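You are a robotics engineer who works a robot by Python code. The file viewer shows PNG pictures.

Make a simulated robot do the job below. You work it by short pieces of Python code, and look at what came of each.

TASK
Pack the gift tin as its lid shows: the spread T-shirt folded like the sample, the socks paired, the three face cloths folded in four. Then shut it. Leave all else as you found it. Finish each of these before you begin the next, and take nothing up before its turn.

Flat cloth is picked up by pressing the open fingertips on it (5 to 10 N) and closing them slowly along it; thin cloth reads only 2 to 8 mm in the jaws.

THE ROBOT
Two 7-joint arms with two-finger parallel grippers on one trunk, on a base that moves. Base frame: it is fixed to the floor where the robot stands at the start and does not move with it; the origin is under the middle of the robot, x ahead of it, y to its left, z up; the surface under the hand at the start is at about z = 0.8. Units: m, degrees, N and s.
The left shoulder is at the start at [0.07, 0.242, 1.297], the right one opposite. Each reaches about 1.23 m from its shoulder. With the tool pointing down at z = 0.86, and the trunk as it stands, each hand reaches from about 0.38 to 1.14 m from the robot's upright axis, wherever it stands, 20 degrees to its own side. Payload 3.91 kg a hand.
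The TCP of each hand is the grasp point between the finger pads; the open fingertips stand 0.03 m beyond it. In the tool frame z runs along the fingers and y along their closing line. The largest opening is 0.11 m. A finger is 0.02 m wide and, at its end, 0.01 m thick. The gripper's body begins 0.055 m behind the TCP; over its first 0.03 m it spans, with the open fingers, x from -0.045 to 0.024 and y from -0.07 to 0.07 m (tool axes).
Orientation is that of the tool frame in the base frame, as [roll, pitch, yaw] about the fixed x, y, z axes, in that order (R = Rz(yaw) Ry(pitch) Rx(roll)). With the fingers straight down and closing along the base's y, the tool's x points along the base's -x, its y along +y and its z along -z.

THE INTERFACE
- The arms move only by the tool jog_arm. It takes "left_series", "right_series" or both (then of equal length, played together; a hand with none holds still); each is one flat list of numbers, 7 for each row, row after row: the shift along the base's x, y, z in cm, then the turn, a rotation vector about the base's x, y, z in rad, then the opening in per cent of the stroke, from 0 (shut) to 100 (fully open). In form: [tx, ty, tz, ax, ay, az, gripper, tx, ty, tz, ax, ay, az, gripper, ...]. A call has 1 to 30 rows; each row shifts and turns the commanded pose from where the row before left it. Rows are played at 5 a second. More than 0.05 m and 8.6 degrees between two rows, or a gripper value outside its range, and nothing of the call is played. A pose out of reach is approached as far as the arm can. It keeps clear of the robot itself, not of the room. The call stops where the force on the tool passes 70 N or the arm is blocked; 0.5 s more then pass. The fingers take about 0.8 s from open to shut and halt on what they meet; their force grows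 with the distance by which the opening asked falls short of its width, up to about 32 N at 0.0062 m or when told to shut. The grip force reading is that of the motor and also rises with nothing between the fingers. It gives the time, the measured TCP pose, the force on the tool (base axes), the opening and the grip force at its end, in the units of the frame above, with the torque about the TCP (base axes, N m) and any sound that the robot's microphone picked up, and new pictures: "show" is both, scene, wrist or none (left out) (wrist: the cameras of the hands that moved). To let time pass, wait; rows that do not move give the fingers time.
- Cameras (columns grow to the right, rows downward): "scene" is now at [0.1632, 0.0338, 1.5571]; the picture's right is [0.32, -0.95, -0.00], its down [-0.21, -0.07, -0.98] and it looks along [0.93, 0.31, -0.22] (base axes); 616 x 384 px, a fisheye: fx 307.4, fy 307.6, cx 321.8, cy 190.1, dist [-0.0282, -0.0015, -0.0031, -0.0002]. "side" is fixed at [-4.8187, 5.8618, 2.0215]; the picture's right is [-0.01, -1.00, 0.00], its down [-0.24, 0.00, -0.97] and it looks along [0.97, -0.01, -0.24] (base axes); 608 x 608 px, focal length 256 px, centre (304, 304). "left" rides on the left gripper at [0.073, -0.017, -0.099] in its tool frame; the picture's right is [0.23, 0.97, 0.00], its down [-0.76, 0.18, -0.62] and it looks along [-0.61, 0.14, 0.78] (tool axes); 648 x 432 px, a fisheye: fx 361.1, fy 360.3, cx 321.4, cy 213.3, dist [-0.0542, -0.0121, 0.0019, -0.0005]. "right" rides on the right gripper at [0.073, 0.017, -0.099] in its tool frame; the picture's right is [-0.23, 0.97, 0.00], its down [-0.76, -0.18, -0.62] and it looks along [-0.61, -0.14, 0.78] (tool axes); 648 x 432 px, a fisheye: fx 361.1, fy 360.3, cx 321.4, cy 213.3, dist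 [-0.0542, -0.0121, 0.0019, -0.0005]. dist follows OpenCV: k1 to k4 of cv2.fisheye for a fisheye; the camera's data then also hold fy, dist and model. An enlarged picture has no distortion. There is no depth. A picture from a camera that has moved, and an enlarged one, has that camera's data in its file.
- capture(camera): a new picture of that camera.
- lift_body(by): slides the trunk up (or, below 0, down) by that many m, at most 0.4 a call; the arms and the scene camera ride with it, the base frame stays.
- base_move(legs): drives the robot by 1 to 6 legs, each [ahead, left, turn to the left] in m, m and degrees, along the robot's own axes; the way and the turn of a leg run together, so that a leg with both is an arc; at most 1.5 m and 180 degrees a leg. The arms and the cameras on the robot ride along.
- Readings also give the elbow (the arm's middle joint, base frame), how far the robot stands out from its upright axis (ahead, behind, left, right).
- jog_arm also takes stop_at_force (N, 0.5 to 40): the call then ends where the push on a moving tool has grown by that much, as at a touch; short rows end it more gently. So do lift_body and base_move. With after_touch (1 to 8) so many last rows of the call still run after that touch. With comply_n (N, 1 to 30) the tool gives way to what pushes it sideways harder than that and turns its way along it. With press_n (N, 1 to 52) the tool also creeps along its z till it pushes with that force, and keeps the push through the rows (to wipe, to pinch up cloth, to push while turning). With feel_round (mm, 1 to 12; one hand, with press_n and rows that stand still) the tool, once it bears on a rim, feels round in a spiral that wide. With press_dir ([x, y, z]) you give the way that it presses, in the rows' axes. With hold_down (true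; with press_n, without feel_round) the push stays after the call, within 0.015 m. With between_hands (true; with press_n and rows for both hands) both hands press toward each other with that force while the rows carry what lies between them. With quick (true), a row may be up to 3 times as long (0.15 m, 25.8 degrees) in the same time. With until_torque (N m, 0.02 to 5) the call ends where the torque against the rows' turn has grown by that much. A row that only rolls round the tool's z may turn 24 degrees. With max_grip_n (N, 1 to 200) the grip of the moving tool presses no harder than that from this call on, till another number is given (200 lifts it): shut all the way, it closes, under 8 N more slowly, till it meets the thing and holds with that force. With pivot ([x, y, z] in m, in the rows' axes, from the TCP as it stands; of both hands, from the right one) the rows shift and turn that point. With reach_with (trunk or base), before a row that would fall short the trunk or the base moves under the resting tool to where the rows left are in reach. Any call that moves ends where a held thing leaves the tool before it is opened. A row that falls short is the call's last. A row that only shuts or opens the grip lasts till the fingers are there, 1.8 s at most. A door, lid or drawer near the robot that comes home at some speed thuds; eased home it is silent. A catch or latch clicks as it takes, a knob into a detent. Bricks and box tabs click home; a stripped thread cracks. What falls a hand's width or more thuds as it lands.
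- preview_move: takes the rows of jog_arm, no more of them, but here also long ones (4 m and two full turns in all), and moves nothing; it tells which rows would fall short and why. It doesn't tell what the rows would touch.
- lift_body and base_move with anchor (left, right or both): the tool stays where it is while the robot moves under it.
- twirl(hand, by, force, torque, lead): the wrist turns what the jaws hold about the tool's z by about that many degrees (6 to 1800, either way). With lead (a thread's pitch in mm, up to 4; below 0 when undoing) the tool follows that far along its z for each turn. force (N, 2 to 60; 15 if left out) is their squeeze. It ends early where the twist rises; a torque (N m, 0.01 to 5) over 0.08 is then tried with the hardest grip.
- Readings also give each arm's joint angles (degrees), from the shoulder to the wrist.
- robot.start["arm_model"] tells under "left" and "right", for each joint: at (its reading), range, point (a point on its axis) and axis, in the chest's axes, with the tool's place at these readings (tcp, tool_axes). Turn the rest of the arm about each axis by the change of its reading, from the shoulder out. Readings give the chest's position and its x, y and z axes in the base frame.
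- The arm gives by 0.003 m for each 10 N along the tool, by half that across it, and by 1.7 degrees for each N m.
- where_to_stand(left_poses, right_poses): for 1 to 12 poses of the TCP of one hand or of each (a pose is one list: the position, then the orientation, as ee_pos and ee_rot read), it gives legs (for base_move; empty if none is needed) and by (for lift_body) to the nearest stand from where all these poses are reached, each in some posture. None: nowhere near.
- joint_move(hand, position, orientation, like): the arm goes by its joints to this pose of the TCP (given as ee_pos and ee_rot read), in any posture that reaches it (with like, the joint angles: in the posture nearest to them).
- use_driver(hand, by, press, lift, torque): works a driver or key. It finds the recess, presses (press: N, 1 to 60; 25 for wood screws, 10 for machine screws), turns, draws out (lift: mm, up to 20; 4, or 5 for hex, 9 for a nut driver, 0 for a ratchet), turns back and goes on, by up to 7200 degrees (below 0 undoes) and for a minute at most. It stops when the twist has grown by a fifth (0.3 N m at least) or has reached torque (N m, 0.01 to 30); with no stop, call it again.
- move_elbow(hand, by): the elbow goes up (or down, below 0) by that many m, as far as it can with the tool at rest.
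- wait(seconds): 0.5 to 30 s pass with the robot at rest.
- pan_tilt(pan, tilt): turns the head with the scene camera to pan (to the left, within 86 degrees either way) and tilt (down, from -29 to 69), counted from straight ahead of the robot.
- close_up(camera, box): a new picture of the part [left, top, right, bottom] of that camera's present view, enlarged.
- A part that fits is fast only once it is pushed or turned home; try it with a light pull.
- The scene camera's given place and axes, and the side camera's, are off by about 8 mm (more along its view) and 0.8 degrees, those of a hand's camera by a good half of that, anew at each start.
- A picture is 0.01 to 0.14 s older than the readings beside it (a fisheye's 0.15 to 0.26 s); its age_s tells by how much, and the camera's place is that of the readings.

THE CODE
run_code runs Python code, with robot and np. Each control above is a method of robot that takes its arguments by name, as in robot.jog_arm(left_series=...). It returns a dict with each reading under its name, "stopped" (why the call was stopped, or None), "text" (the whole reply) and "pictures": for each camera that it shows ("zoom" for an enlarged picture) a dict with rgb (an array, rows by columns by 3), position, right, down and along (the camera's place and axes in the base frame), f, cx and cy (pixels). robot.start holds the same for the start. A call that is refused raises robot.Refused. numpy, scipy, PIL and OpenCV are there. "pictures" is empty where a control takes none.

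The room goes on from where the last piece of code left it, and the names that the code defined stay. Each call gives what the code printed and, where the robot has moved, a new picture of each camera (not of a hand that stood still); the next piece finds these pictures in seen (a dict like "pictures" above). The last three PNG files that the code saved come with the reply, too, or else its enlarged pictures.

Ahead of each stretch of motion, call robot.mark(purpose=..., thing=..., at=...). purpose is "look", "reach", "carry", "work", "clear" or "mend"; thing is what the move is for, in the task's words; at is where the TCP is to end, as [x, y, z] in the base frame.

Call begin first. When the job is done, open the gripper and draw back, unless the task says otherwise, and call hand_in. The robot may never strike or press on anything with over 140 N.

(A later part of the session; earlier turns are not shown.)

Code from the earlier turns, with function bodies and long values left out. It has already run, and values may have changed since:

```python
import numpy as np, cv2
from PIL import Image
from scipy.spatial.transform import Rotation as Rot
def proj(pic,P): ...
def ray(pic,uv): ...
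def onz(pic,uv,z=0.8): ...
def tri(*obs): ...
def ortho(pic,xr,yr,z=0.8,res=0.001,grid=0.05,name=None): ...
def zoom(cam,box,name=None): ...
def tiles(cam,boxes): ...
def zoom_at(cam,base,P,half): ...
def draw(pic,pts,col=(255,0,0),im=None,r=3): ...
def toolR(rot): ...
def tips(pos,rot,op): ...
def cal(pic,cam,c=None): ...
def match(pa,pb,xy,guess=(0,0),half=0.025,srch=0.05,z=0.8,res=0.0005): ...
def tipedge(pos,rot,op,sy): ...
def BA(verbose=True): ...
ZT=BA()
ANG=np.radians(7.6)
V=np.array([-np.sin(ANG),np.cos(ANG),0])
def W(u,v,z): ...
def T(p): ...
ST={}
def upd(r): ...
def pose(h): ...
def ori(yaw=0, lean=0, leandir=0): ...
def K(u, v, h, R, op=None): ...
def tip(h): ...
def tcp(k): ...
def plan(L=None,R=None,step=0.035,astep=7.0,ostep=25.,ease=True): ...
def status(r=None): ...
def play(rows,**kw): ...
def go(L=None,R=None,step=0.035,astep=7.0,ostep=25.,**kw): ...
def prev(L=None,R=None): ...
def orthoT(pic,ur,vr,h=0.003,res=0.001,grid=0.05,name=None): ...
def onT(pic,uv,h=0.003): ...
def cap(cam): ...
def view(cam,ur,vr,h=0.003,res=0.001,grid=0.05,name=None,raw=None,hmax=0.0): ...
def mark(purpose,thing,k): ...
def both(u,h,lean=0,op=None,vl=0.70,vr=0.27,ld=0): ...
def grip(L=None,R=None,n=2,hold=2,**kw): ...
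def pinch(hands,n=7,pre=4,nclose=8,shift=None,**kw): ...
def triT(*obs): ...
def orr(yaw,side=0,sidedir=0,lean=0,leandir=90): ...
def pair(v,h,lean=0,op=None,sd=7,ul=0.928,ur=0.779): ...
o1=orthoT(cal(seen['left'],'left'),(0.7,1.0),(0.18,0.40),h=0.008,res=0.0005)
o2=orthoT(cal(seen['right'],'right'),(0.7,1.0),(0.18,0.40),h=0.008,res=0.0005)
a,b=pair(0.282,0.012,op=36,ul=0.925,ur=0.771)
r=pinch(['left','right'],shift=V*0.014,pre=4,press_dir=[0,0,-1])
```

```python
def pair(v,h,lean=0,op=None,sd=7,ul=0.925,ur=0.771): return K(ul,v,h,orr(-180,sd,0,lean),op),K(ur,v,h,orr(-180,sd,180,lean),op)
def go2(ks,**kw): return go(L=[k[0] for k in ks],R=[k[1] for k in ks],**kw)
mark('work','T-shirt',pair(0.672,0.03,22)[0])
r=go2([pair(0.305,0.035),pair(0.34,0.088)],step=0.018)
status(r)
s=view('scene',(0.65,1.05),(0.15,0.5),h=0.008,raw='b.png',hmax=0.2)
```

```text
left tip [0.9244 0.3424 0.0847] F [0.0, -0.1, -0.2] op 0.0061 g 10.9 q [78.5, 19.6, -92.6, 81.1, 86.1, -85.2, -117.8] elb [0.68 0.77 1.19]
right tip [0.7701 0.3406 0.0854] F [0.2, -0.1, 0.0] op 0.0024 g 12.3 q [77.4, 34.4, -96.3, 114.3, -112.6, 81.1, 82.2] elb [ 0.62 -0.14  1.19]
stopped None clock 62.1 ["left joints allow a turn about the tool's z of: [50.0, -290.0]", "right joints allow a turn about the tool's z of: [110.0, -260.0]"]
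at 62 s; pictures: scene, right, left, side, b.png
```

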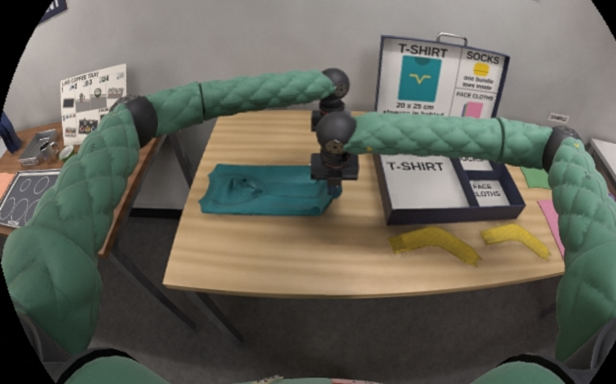

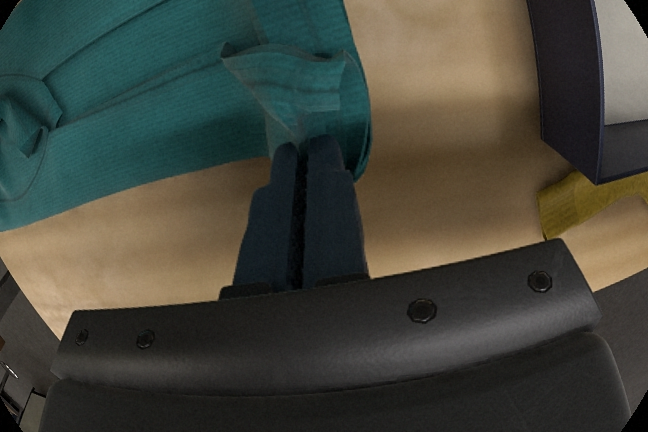

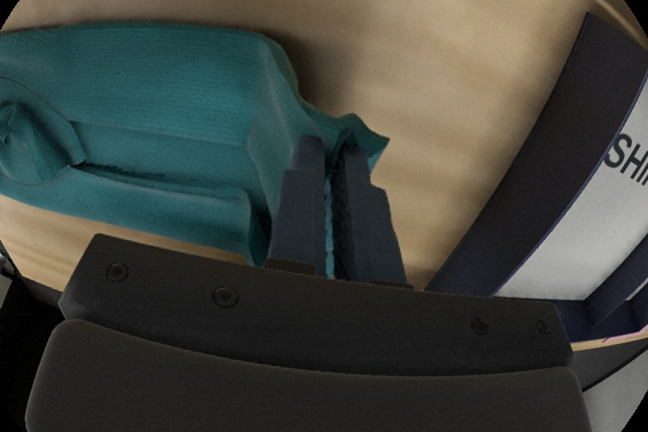

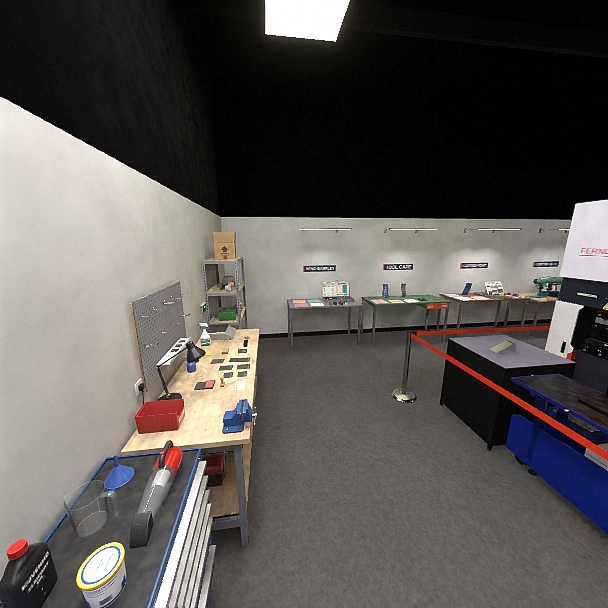

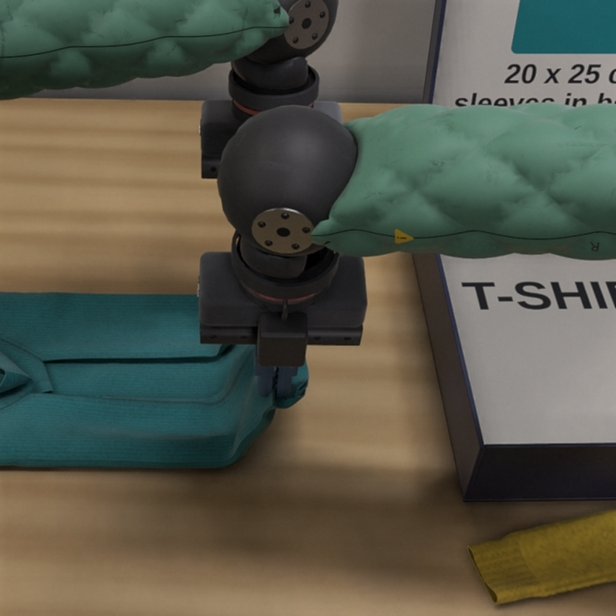

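```python
ks=[pair(0.41,0.145,0,sd=8),pair(0.50,0.162,5,sd=9),pair(0.59,0.125,14,sd=10),pair(0.648,0.068,22,sd=11),pair(0.668,0.04,25,sd=11)]
prev(L=[k[0] for k in ks],R=[k[1] for k in ks])
r=go2(ks,step=[0.022,0.024,0.024,0.02,0.014])
status(r)
s=view('scene',(0.65,1.05),(0.42,0.82),h=0.015,name='a.png',raw='b.png',hmax=0.2)
```

```text
every row is in reach
left tip [0.925  0.6669 0.0399] F [0.0, -0.3, 0.0] op 0.005 g 32.0 q [67.3, 48.2, -81.9, 81.9, 103.4, -75.7, -154.1] elb [0.53 1.   1.15]
right tip [0.7712 0.667  0.0394] F [0.1, -0.6, -0.2] op 0.0024 g 11.9 q [78.1, -11.2, -105.1, 76.2, -110.5, 99.9, 88.1] elb [0.68 0.27 1.18]
stopped None clock 67.7 ["left joints allow a turn about the tool's z of: [10.0, -350.0]", "right joints allow a turn about the tool's z of: [90.0, -260.0]"]
at 68 s; pictures: scene, right, left, side, b.png, a.png
```

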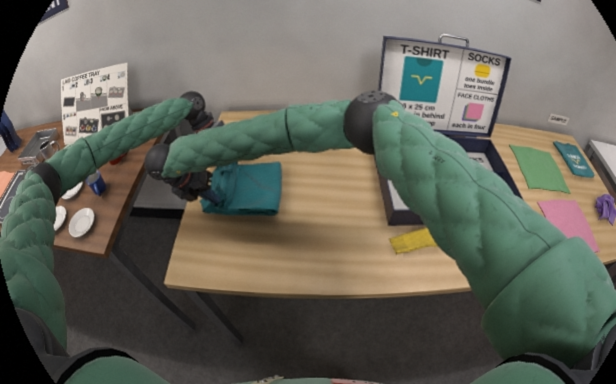

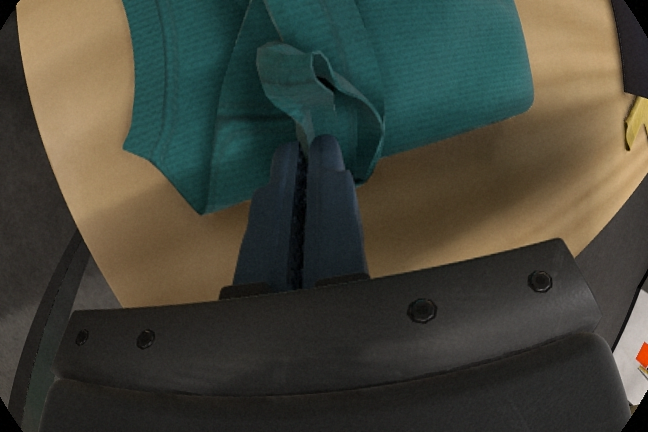

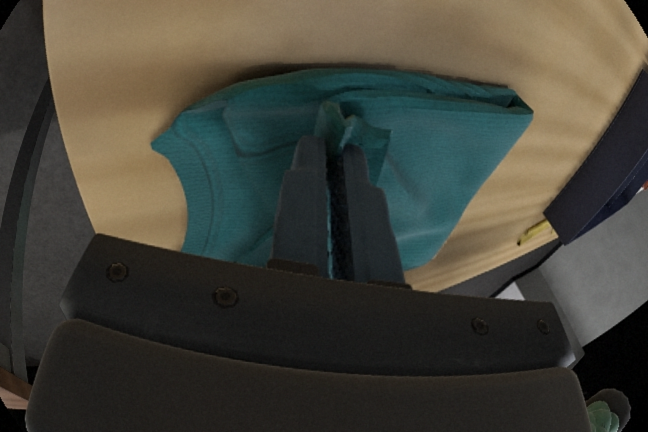

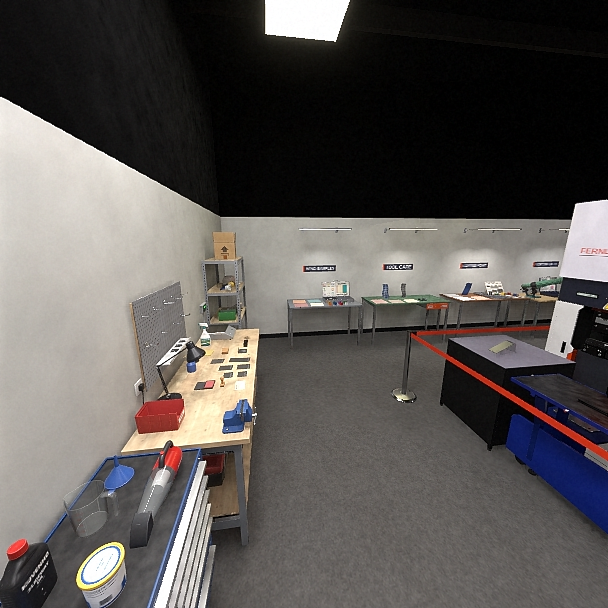

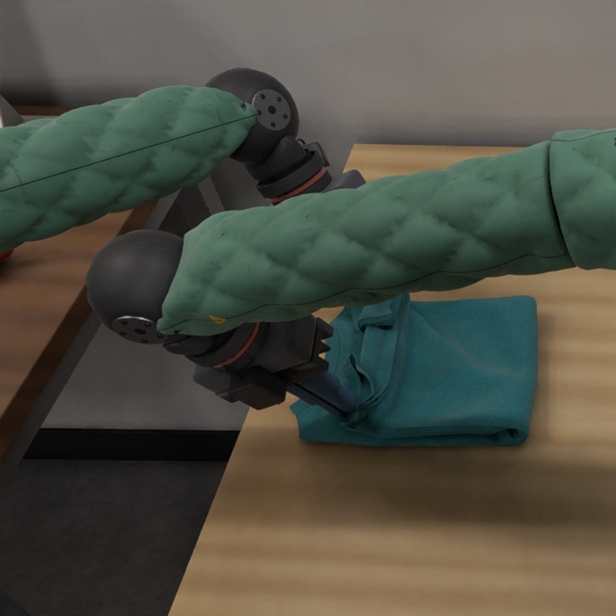

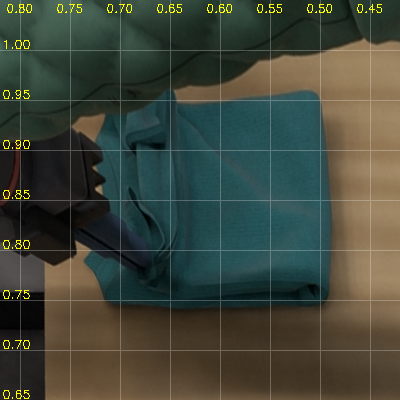

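```python
mark('clear','T-shirt',pair(0.684,0.034,0)[0])
r=go2([pair(0.674,0.036,18,op=20,sd=10),pair(0.682,0.036,2,op=40,sd=8)],step=0.01,astep=5,ostep=10)
status(r)
s=view('scene',(0.68,1.02),(0.45,0.80),h=0.015,raw='a.png')
zl_=cal(zoom('left',[130,20,500,330],'b.png'),'left');zr_=cal(zoom('right',[120,0,480,300],'c.png'),'right')
```

```text
left tip [0.9251 0.6825 0.036 ] F [0.2, 0.0, 0.0] op 0.0409 g 0.1 q [74.0, 46.0, -90.8, 86.4, 85.7, -81.5, -139.3] elb [0.56 0.98 1.18]
right tip [0.7711 0.6829 0.0361] F [-0.1, -0.3, 0.0] op 0.0409 g 0.0 q [74.5, -2.5, -98.0, 84.8, -113.6, 83.1, 89.9] elb [0.69 0.19 1.15]
stopped None clock 69.8 ["left joints allow a turn about the tool's z of: [30.0, -310.0]", "right joints allow a turn about the tool's z of: [110.0, -260.0]"]
at 70 s; pictures: scene, right, left, side, a.png, b.png, c.png
```

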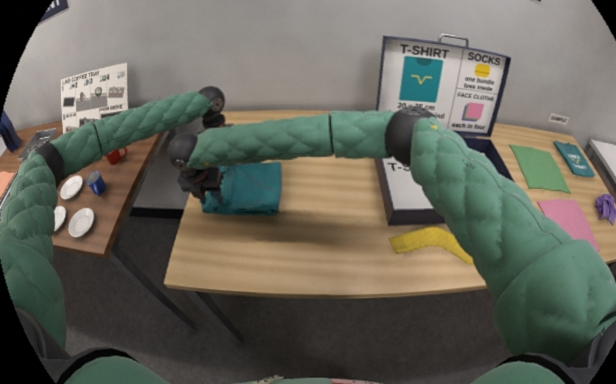

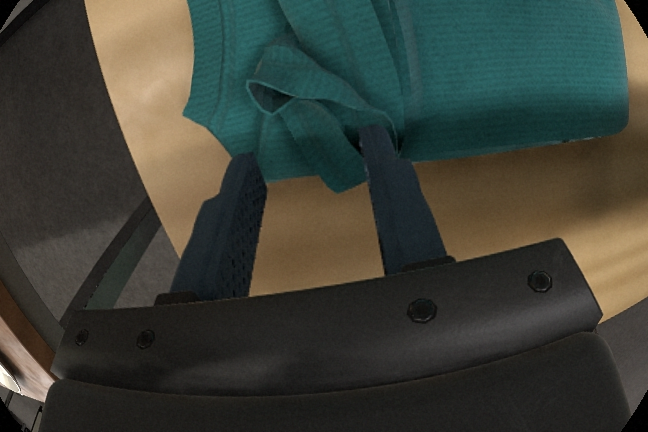

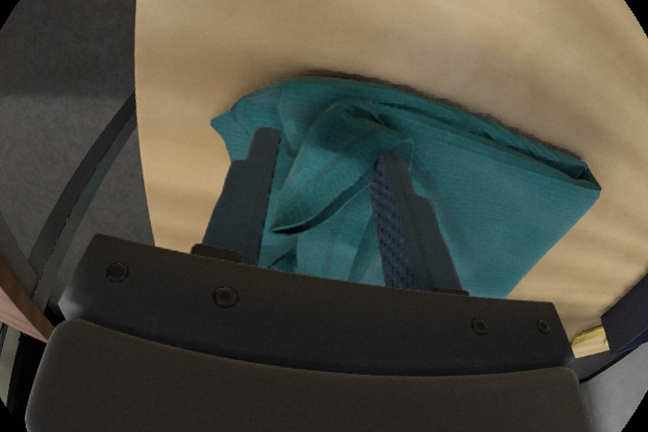

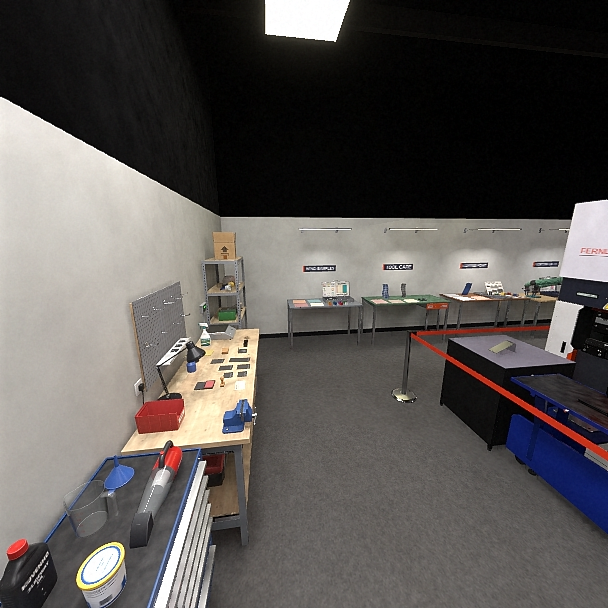

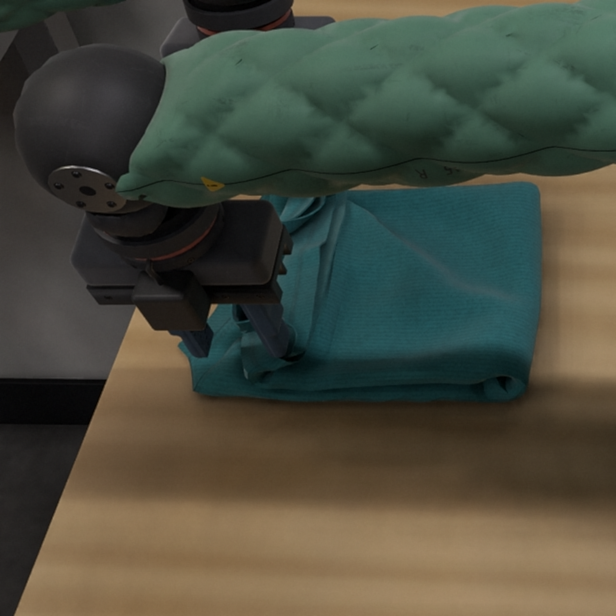

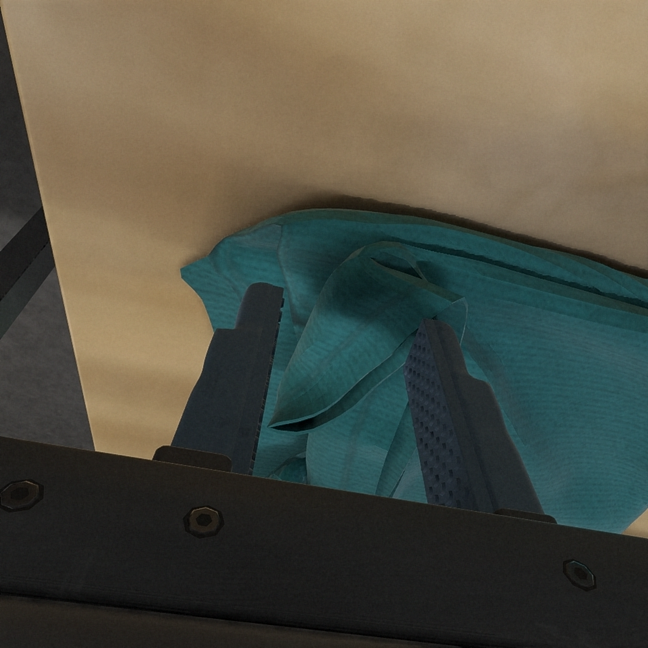

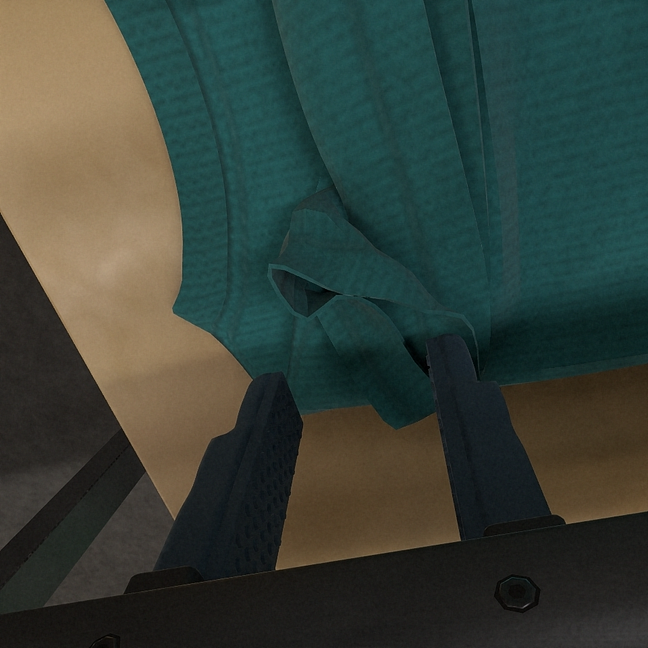

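```python
mark('work','T-shirt',pair(0.742,0.02,0)[0])
r=go2([pair(0.683,0.021,0,op=40,sd=8),pair(0.71,0.018,0,op=40,sd=8),pair(0.742,0.018,0,op=40,sd=8)],step=0.009)
status(r)
s=view('scene',(0.68,1.02),(0.45,0.80),h=0.015,raw='a.png')
zl_=cal(zoom('left',[200,20,600,330],'b.png'),'left');zr_=cal(zoom('right',[200,0,600,300],'c.png'),'right')
```

```text
left tip [0.9254 0.7414 0.0177] F [0.1, -0.4, 0.0] op 0.0409 g 0.1 q [73.4, 48.5, -91.8, 84.3, 84.7, -80.9, -143.4] elb [0.54 1.   1.19]
right tip [0.7709 0.7416 0.018 ] F [0.3, -0.1, 0.1] op 0.0409 g 0.1 q [72.5, -8.2, -97.8, 77.1, -114.4, 80.9, 89.0] elb [0.67 0.25 1.13]
stopped None clock 72.7 ["left joints allow a turn about the tool's z of: [20.0, -320.0]", "right joints allow a turn about the tool's z of: [100.0, -260.0]"]
at 74 s; pictures: scene, right, left, side, a.png, b.png, c.png
```

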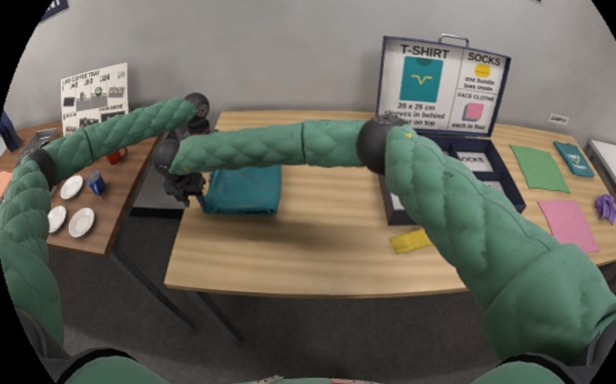

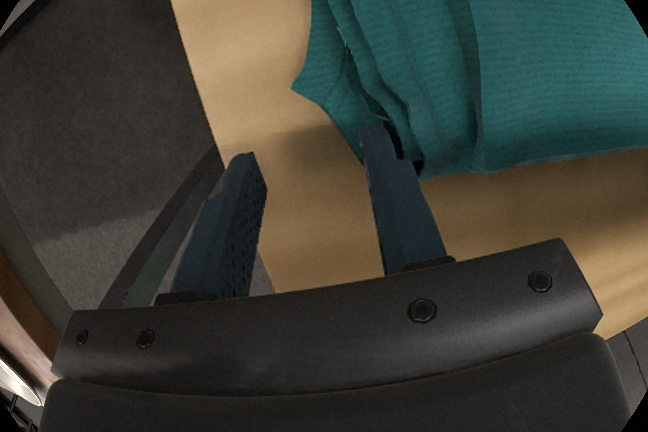

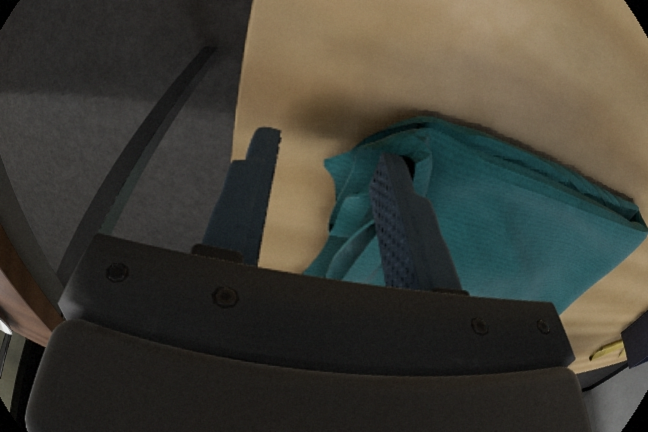

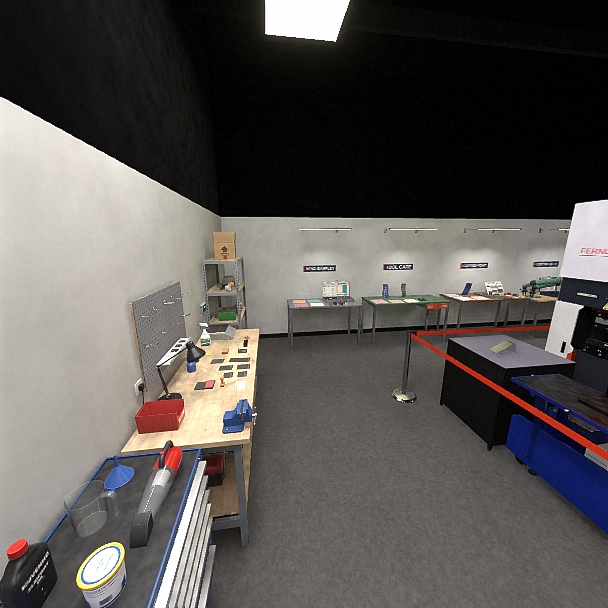

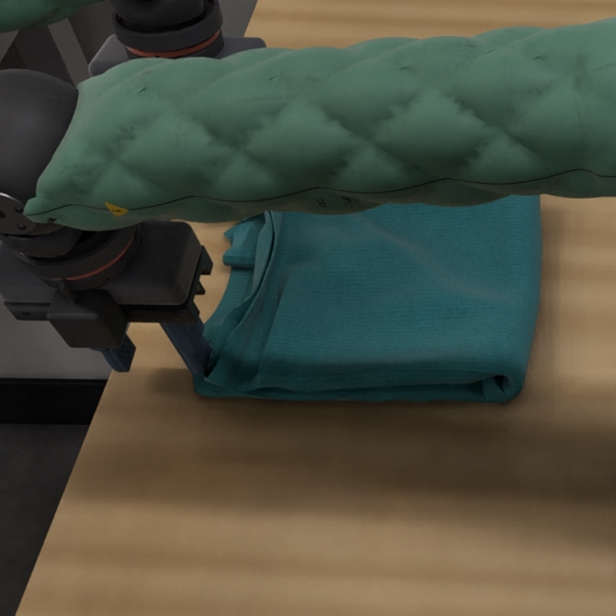

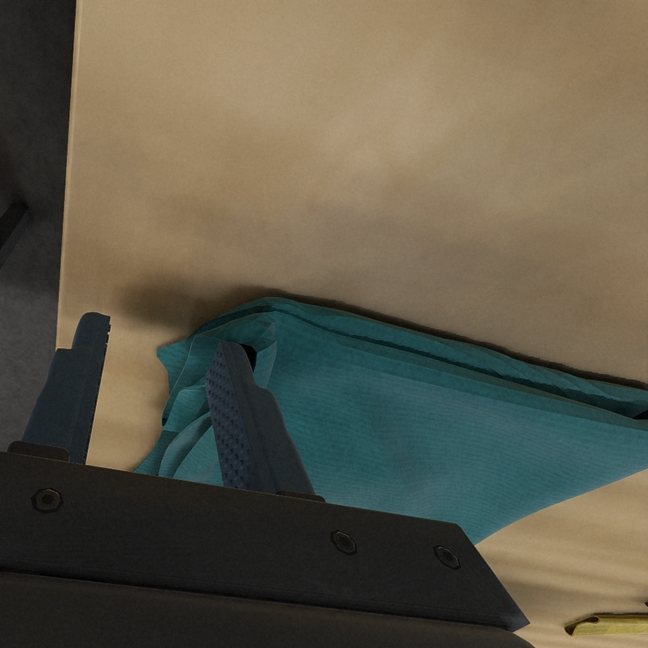

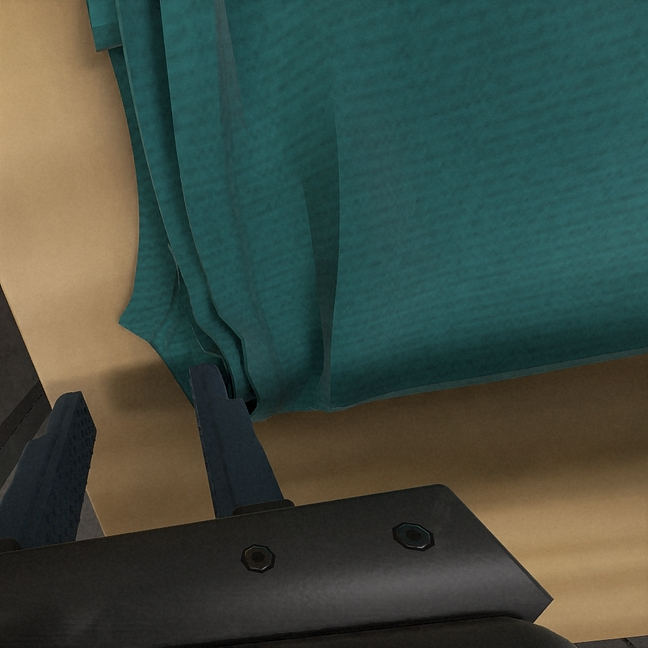

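```python
mark('reach','T-shirt',pair(0.501,0.005,-4)[0])
r=go2([pair(0.753,0.024,0,op=40,sd=8),pair(0.75,0.06,0,op=40,sd=8),pair(0.68,0.085,0,op=42,sd=7),pair(0.54,0.08,-3,op=42,sd=6,ur=0.774),pair(0.501,0.055,-4,op=42,sd=6,ur=0.774)],step=[0.012,0.02,0.035,0.035,0.02])
status(r)
s=view('scene',(0.68,1.02),(0.45,0.80),h=0.015,raw='a.png',name='c.png')
o1=orthoT(cap('left'),(0.7,1.0),(0.42,0.78),h=0.015,res=0.0006);o2=orthoT(cap('right'),(0.7,1.0),(0.42,0.78),h=0.015,res=0.0006)
Image.fromarray(np.hstack([o1,o2])).save('b.png')
```

```text
left tip [0.9249 0.5016 0.0552] F [-0.1, -0.1, 0.0] op 0.0409 g 0.2 q [76.7, 32.0, -93.1, 87.1, 81.3, -85.8, -123.2] elb [0.64 0.87 1.18]
right tip [0.7742 0.5004 0.0552] F [-0.1, 0.0, 0.0] op 0.0409 g 0.1 q [74.6, 19.0, -96.0, 103.9, -113.8, 78.6, 87.4] elb [ 0.67 -0.01  1.15]
stopped None clock 76.6 ["left joints allow a turn about the tool's z of: [40.0, -300.0]", "right joints allow a turn about the tool's z of: [120.0, -260.0]"]
at 77 s; pictures: scene, right, left, side, a.png, c.png, b.png
```

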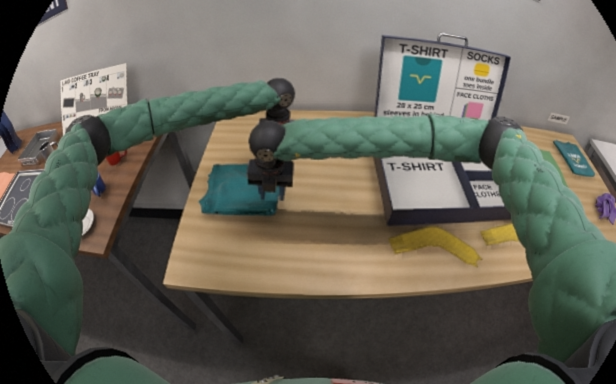

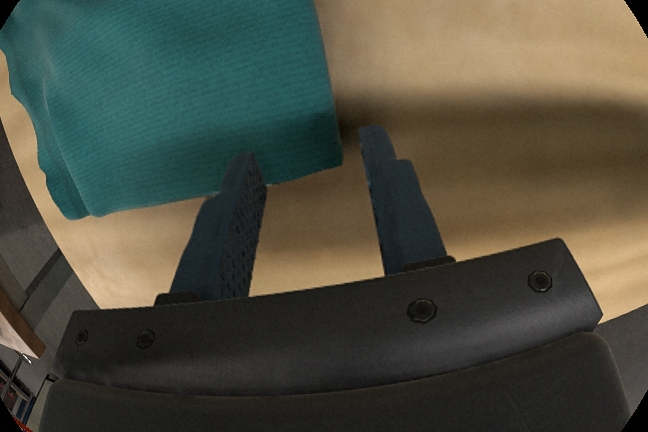

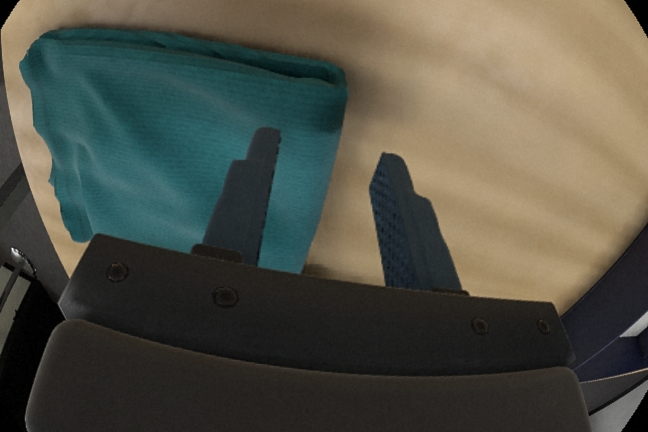

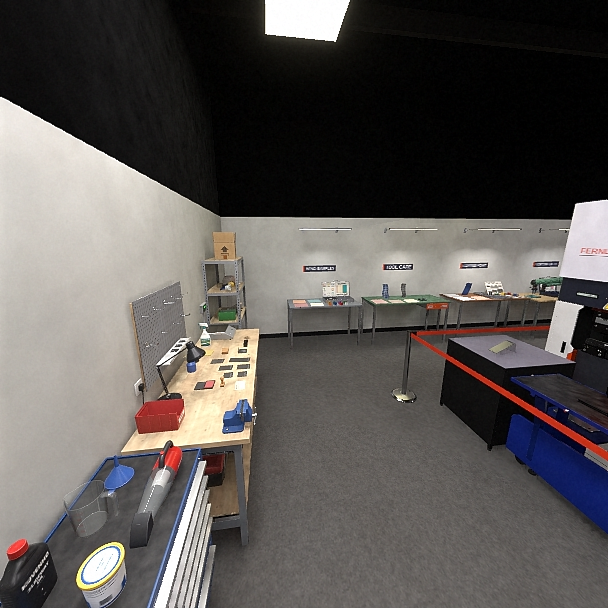

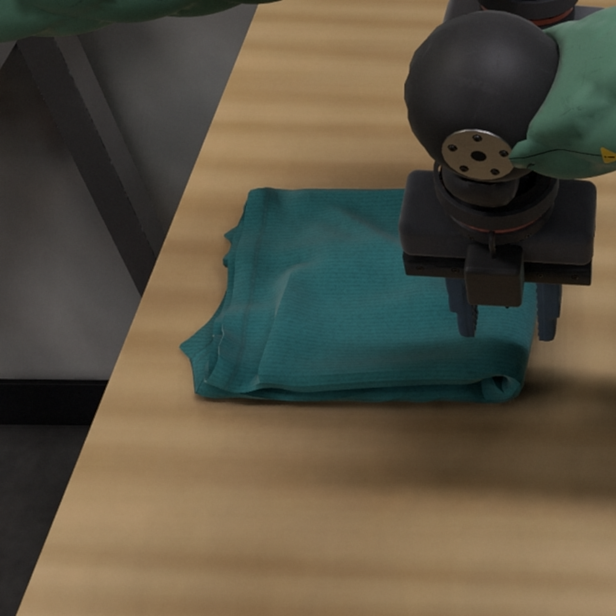

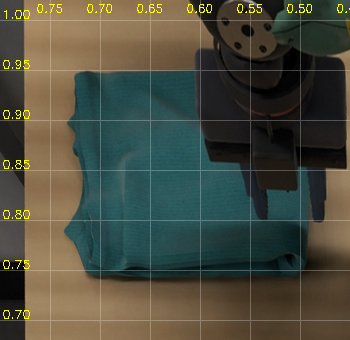

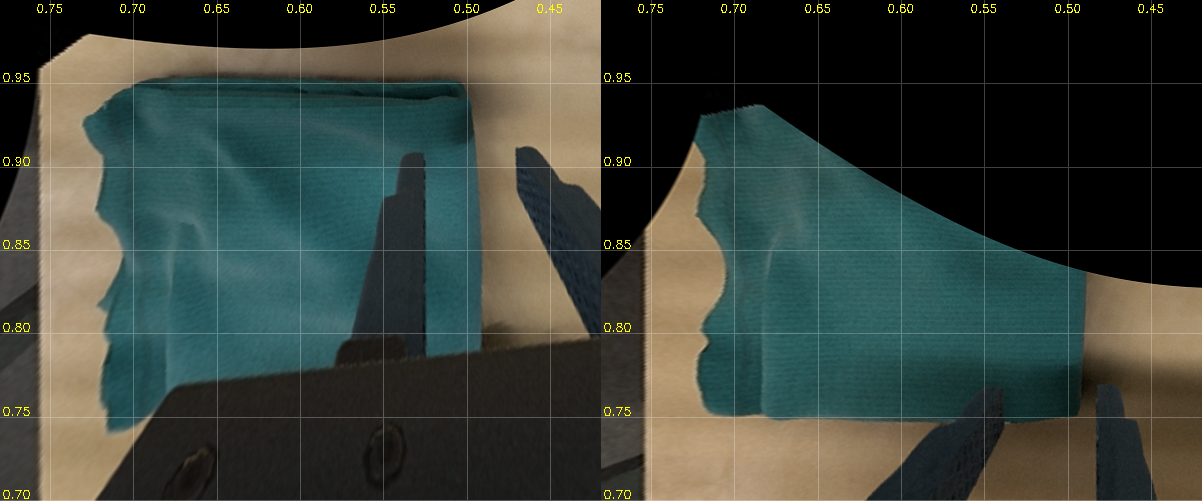

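```python
r=go(L=[K(0.922,0.506,0.014,orr(-180,5,0,-4),43)],R=[K(0.772,0.502,0.014,orr(-180,5,180,-4),43)],step=0.015)
r=pinch(['left','right'],n=8,shift=V*0.015,pre=4,nclose=9,press_dir=[0,0,-1])
zl_=cal(zoom('left',[200,60,440,260],'b.png'),'left');zr_=cal(zoom('right',[190,60,430,260],'c.png'),'right')
s=view('scene',(0.68,1.02),(0.45,0.80),h=0.015,raw='a.png')
```

```text
left tip [0.922  0.5203 0.0055] F [-0.7, -1.9, 8.0] op 0.0076 g 19.9 q [73.4, 32.8, -93.6, 85.7, 78.1, -82.5, -124.8] elb [0.63 0.88 1.16]
right tip [0.7726 0.5175 0.0087] F [2.0, -2.5, 10.9] op 0.007 g 19.6 q [71.4, 16.7, -96.8, 99.5, -115.1, 76.6, 86.4] elb [0.67 0.01 1.12]
stopped None clock 81.5 ["left joints allow a turn about the tool's z of: [40.0, -310.0]", "right joints allow a turn about the tool's z of: [120.0, -260.0]"]
at 82 s; pictures: scene, right, left, side, b.png, c.png, a.png
```

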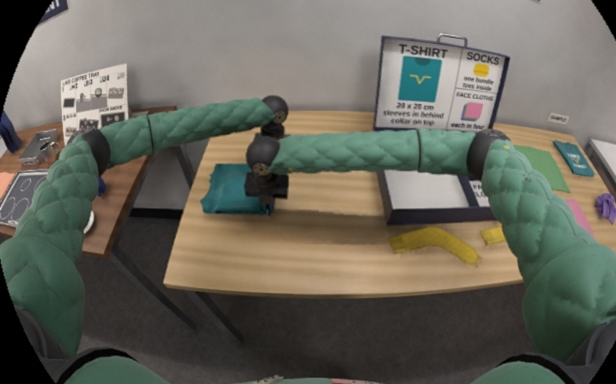

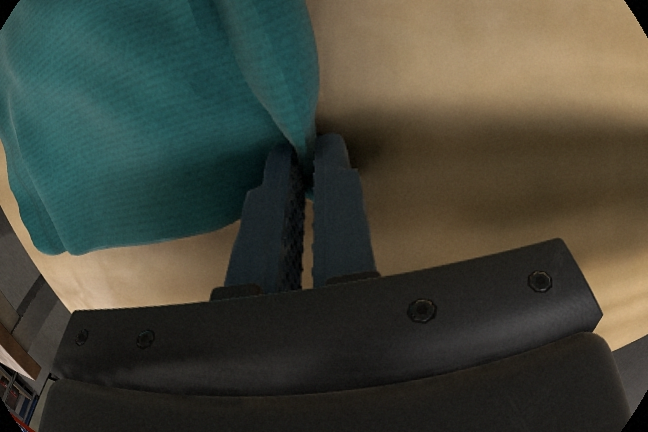

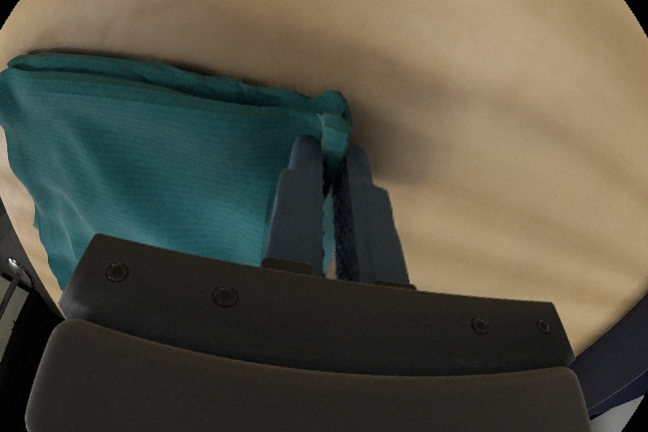

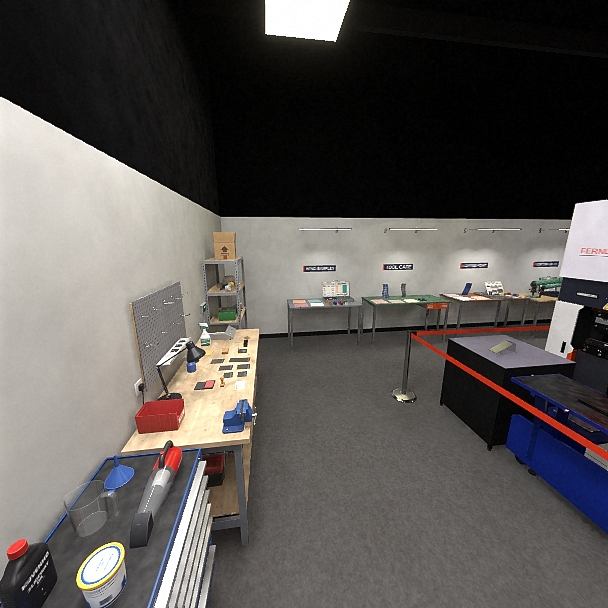

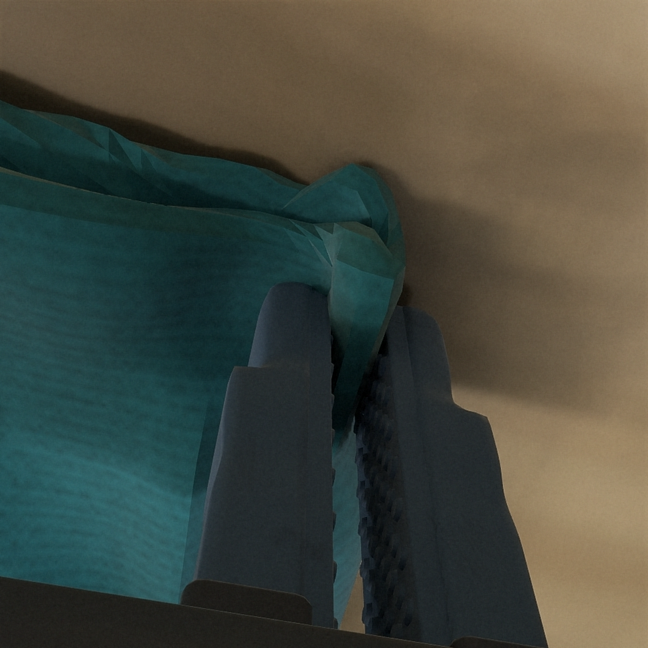

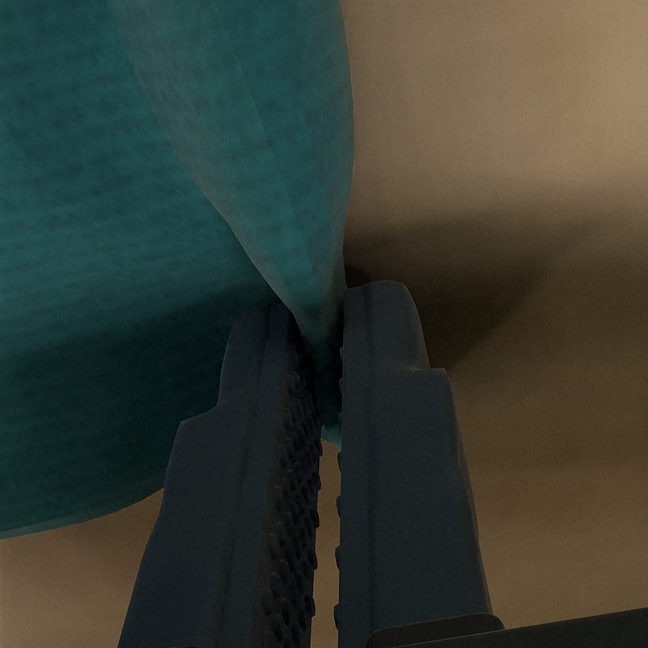

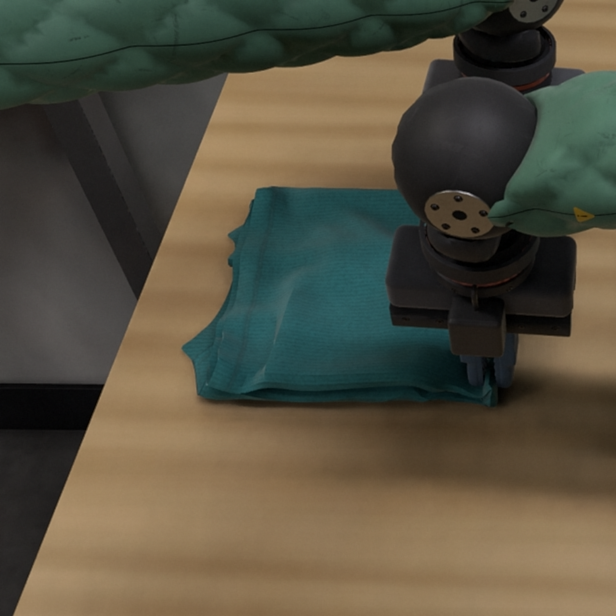

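```python
def hang(uc,vc,h,th,lean=0,op=None,sd=6,half=0.0747):
    # pair of hands about a middle point; th=0: left hand far, th=90: left hand on the left. lean toward -u (th=90) is positive
    d=np.array([np.cos(np.radians(th)),np.sin(np.radians(th))])*half
    return (K(uc+d[0],vc+d[1],h,orr(-180+th,sd,th,lean,90+th),op),K(uc-d[0],vc-d[1],h,orr(-180+th,sd,180+th,lean,90+th),op))
mark('carry','T-shirt',hang(0.77,0.045,0.025,90)[0])
r=go2([hang(0.847,0.53,0.06,0,-3),hang(0.847,0.56,0.16,0),hang(0.847,0.575,0.265,0)],step=0.02)
status(r)
s=view('scene',(0.68,1.02),(0.45,0.80),h=0.015,raw='a.png',hmax=0.3)
```

```text
left tip [0.9217 0.5759 0.2617] F [-0.4, -0.3, -0.7] op 0.0073 g 19.7 q [85.9, 41.4, -84.7, 94.5, 91.3, -96.1, -126.3] elb [0.6  0.95 1.27]
right tip [0.772  0.5758 0.2609] F [0.5, -0.3, -0.4] op 0.0065 g 18.0 q [86.0, 10.2, -86.5, 101.4, -99.6, 93.7, 90.2] elb [0.71 0.07 1.26]
stopped None clock 85.0 ["left joints allow a turn about the tool's z of: [40.0, -300.0]", "right joints allow a turn about the tool's z of: [90.0, -260.0]"]
at 85 s; pictures: scene, right, left, side, a.png
```

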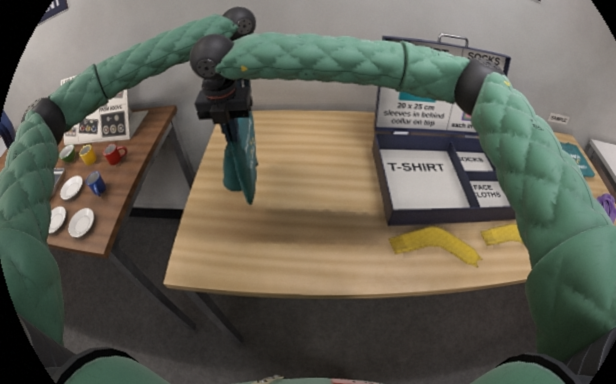

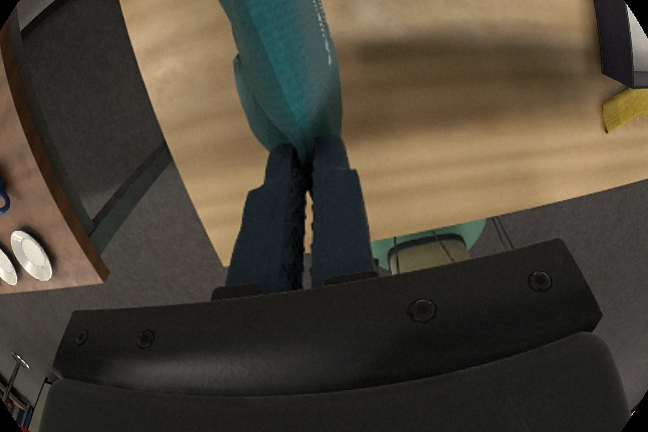

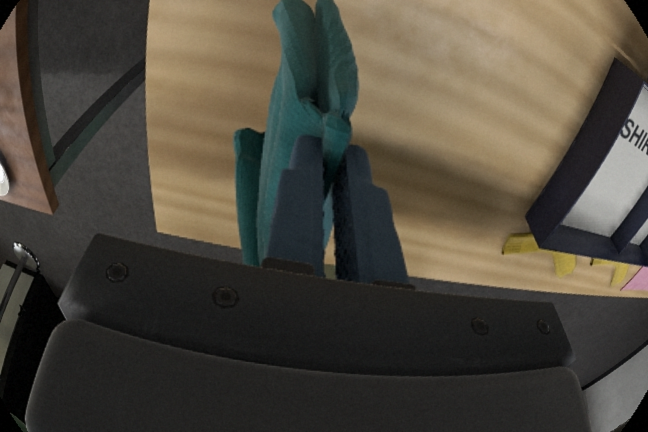

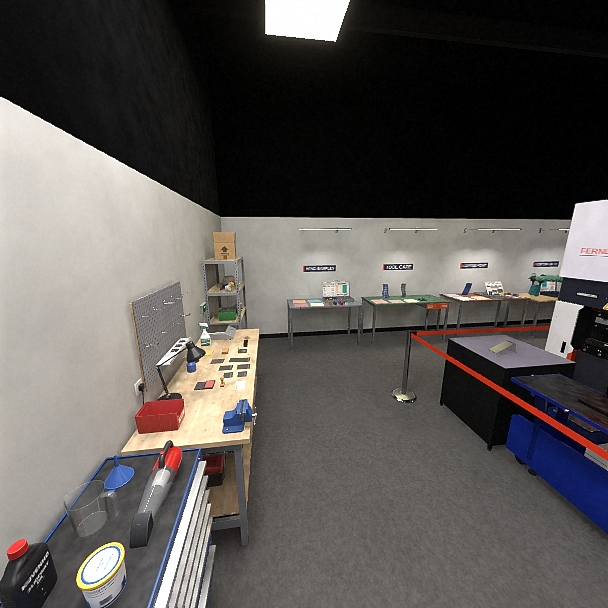

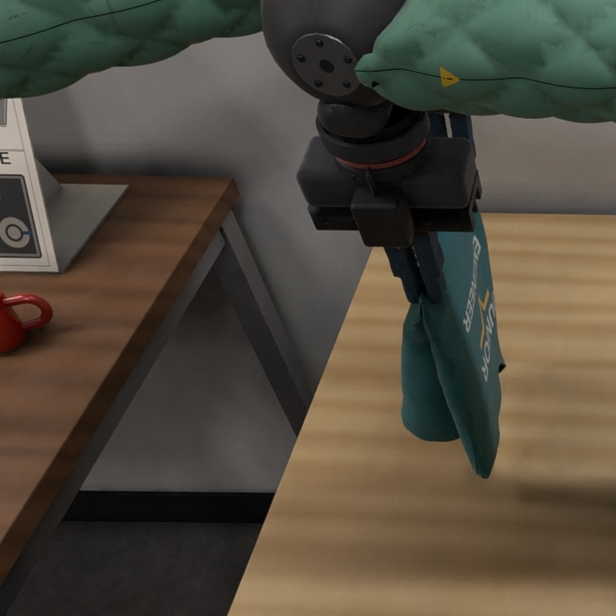

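```python
ks=[hang(0.85,0.555,0.29,22),hang(0.85,0.53,0.315,45),hang(0.85,0.50,0.335,68),hang(0.85,0.475,0.345,90)]
prev(L=[k[0] for k in ks],R=[k[1] for k in ks])
r=go2(ks,step=0.02,astep=5.5)
status(r)
if not r['stopped']:
    r=upd(robot.base_move(legs=[[0.0,-0.43,0.5]]));status(r);print(ST['robot x, y, heading'])
s=view('scene',(0.68,1.1),(-0.15,0.25),h=0.0,raw='a.png',hmax=0.4)
```

```text
every row is in reach
left tip [0.8504 0.5494 0.3448] F [0.2, -0.7, -0.4] op 0.007 g 18.8 q [90.1, 46.9, -82.1, 108.2, 94.7, -91.9, -28.2] elb [0.57 0.99 1.31]
right tip [0.8499 0.4004 0.3453] F [-0.3, 0.5, 0.0] op 0.0053 g 31.8 q [88.7, 28.1, -80.5, 102.0, -87.9, 92.7, -16.2] elb [ 0.66 -0.09  1.3 ]
stopped None clock 90.5 ["left joints allow a turn about the tool's z of: [140.0, -200.0]", "right joints allow a turn about the tool's z of: [190.0, -150.0]"]
left tip [0.848  0.1359 0.3447] F [0.2, -0.5, -0.3] op 0.007 g 18.7 q [90.1, 47.0, -82.1, 108.3, 94.7, -91.9, -28.3] elb [0.56 0.57 1.31]
right tip [ 0.8496 -0.013   0.3449] F [-0.1, 0.9, -0.4] op 0.0053 g 31.8 q [88.7, 28.0, -80.5, 102.0, -88.0, 92.6, -16.2] elb [ 0.67 -0.51  1.3 ]
stopped None clock 93.5 []
[0.105, -0.0334, 7.8]
at 94 s; pictures: scene, right, left, side, a.png
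```

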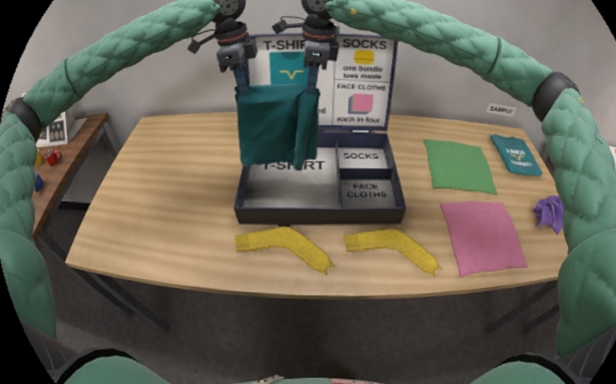

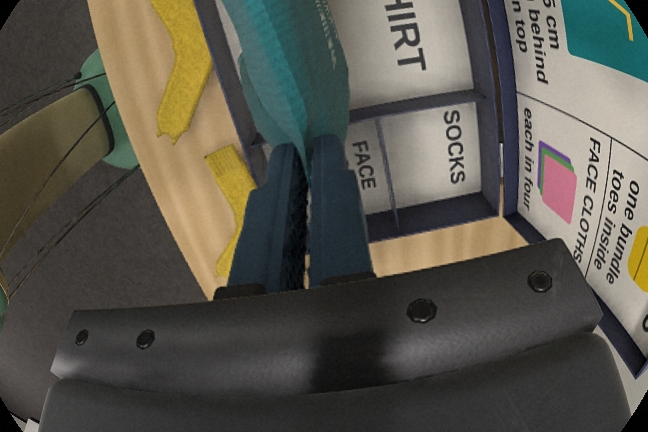

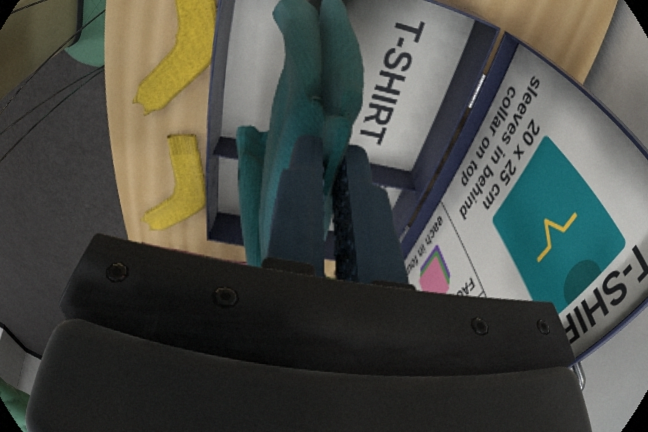

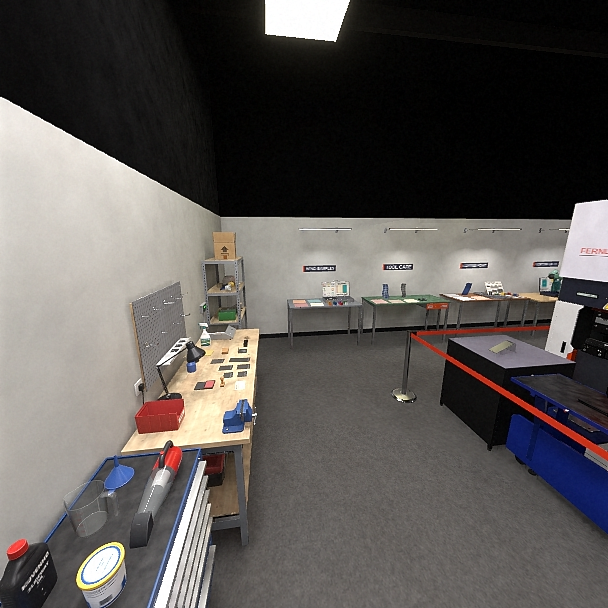

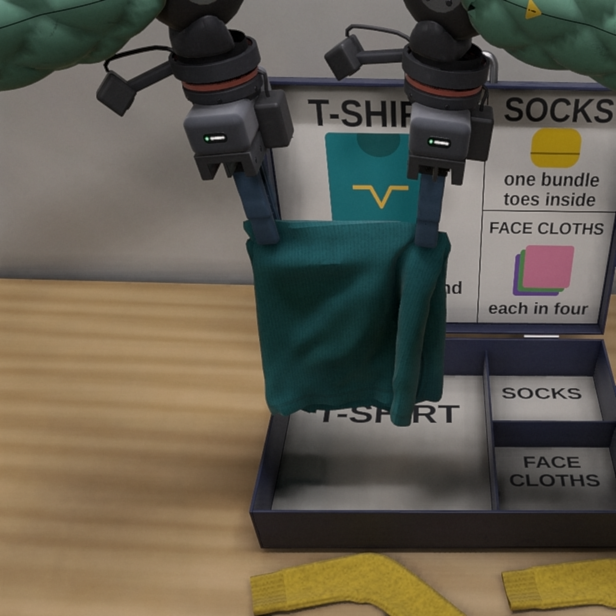

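```python
zt=cal(zoom('scene',[225,115,415,305],'a.png'),'scene')
orthoT(zt,(0.66,1.1),(-0.32,0.25),h=0.073,res=0.0007,name='b.png')
for uv in((275,413),(403,425),(440,402),(247,222),(450,233),(310,411)):
    d=T(ray(s,uv)[0]);p=T(s['position'])
    print(uv,[(p+d*(uu-p[0])/d[0]-[0,0,ZT]).round(3) for uu in(0.81,0.85)])
zl_=cal(zoom('left',[180,0,440,260],'c.png'),'left')
```

```text
(275, 413) [array([0.81 , 0.156, 0.147]), array([0.85 , 0.17 , 0.108])]
(403, 425) [array([0.81 , 0.01 , 0.133]), array([0.85 , 0.014, 0.093])]
(440, 402) [array([ 0.81 , -0.033,  0.171]), array([ 0.85 , -0.032,  0.133])]
(247, 222) [array([0.81 , 0.141, 0.382]), array([0.85 , 0.153, 0.36 ])]
(450, 233) [array([ 0.81 , -0.04 ,  0.377]), array([ 0.85 , -0.039,  0.354])]
(310, 411) [array([0.81 , 0.115, 0.152]), array([0.85 , 0.126, 0.113])]
at 94 s; pictures: a.png, b.png, c.png
```

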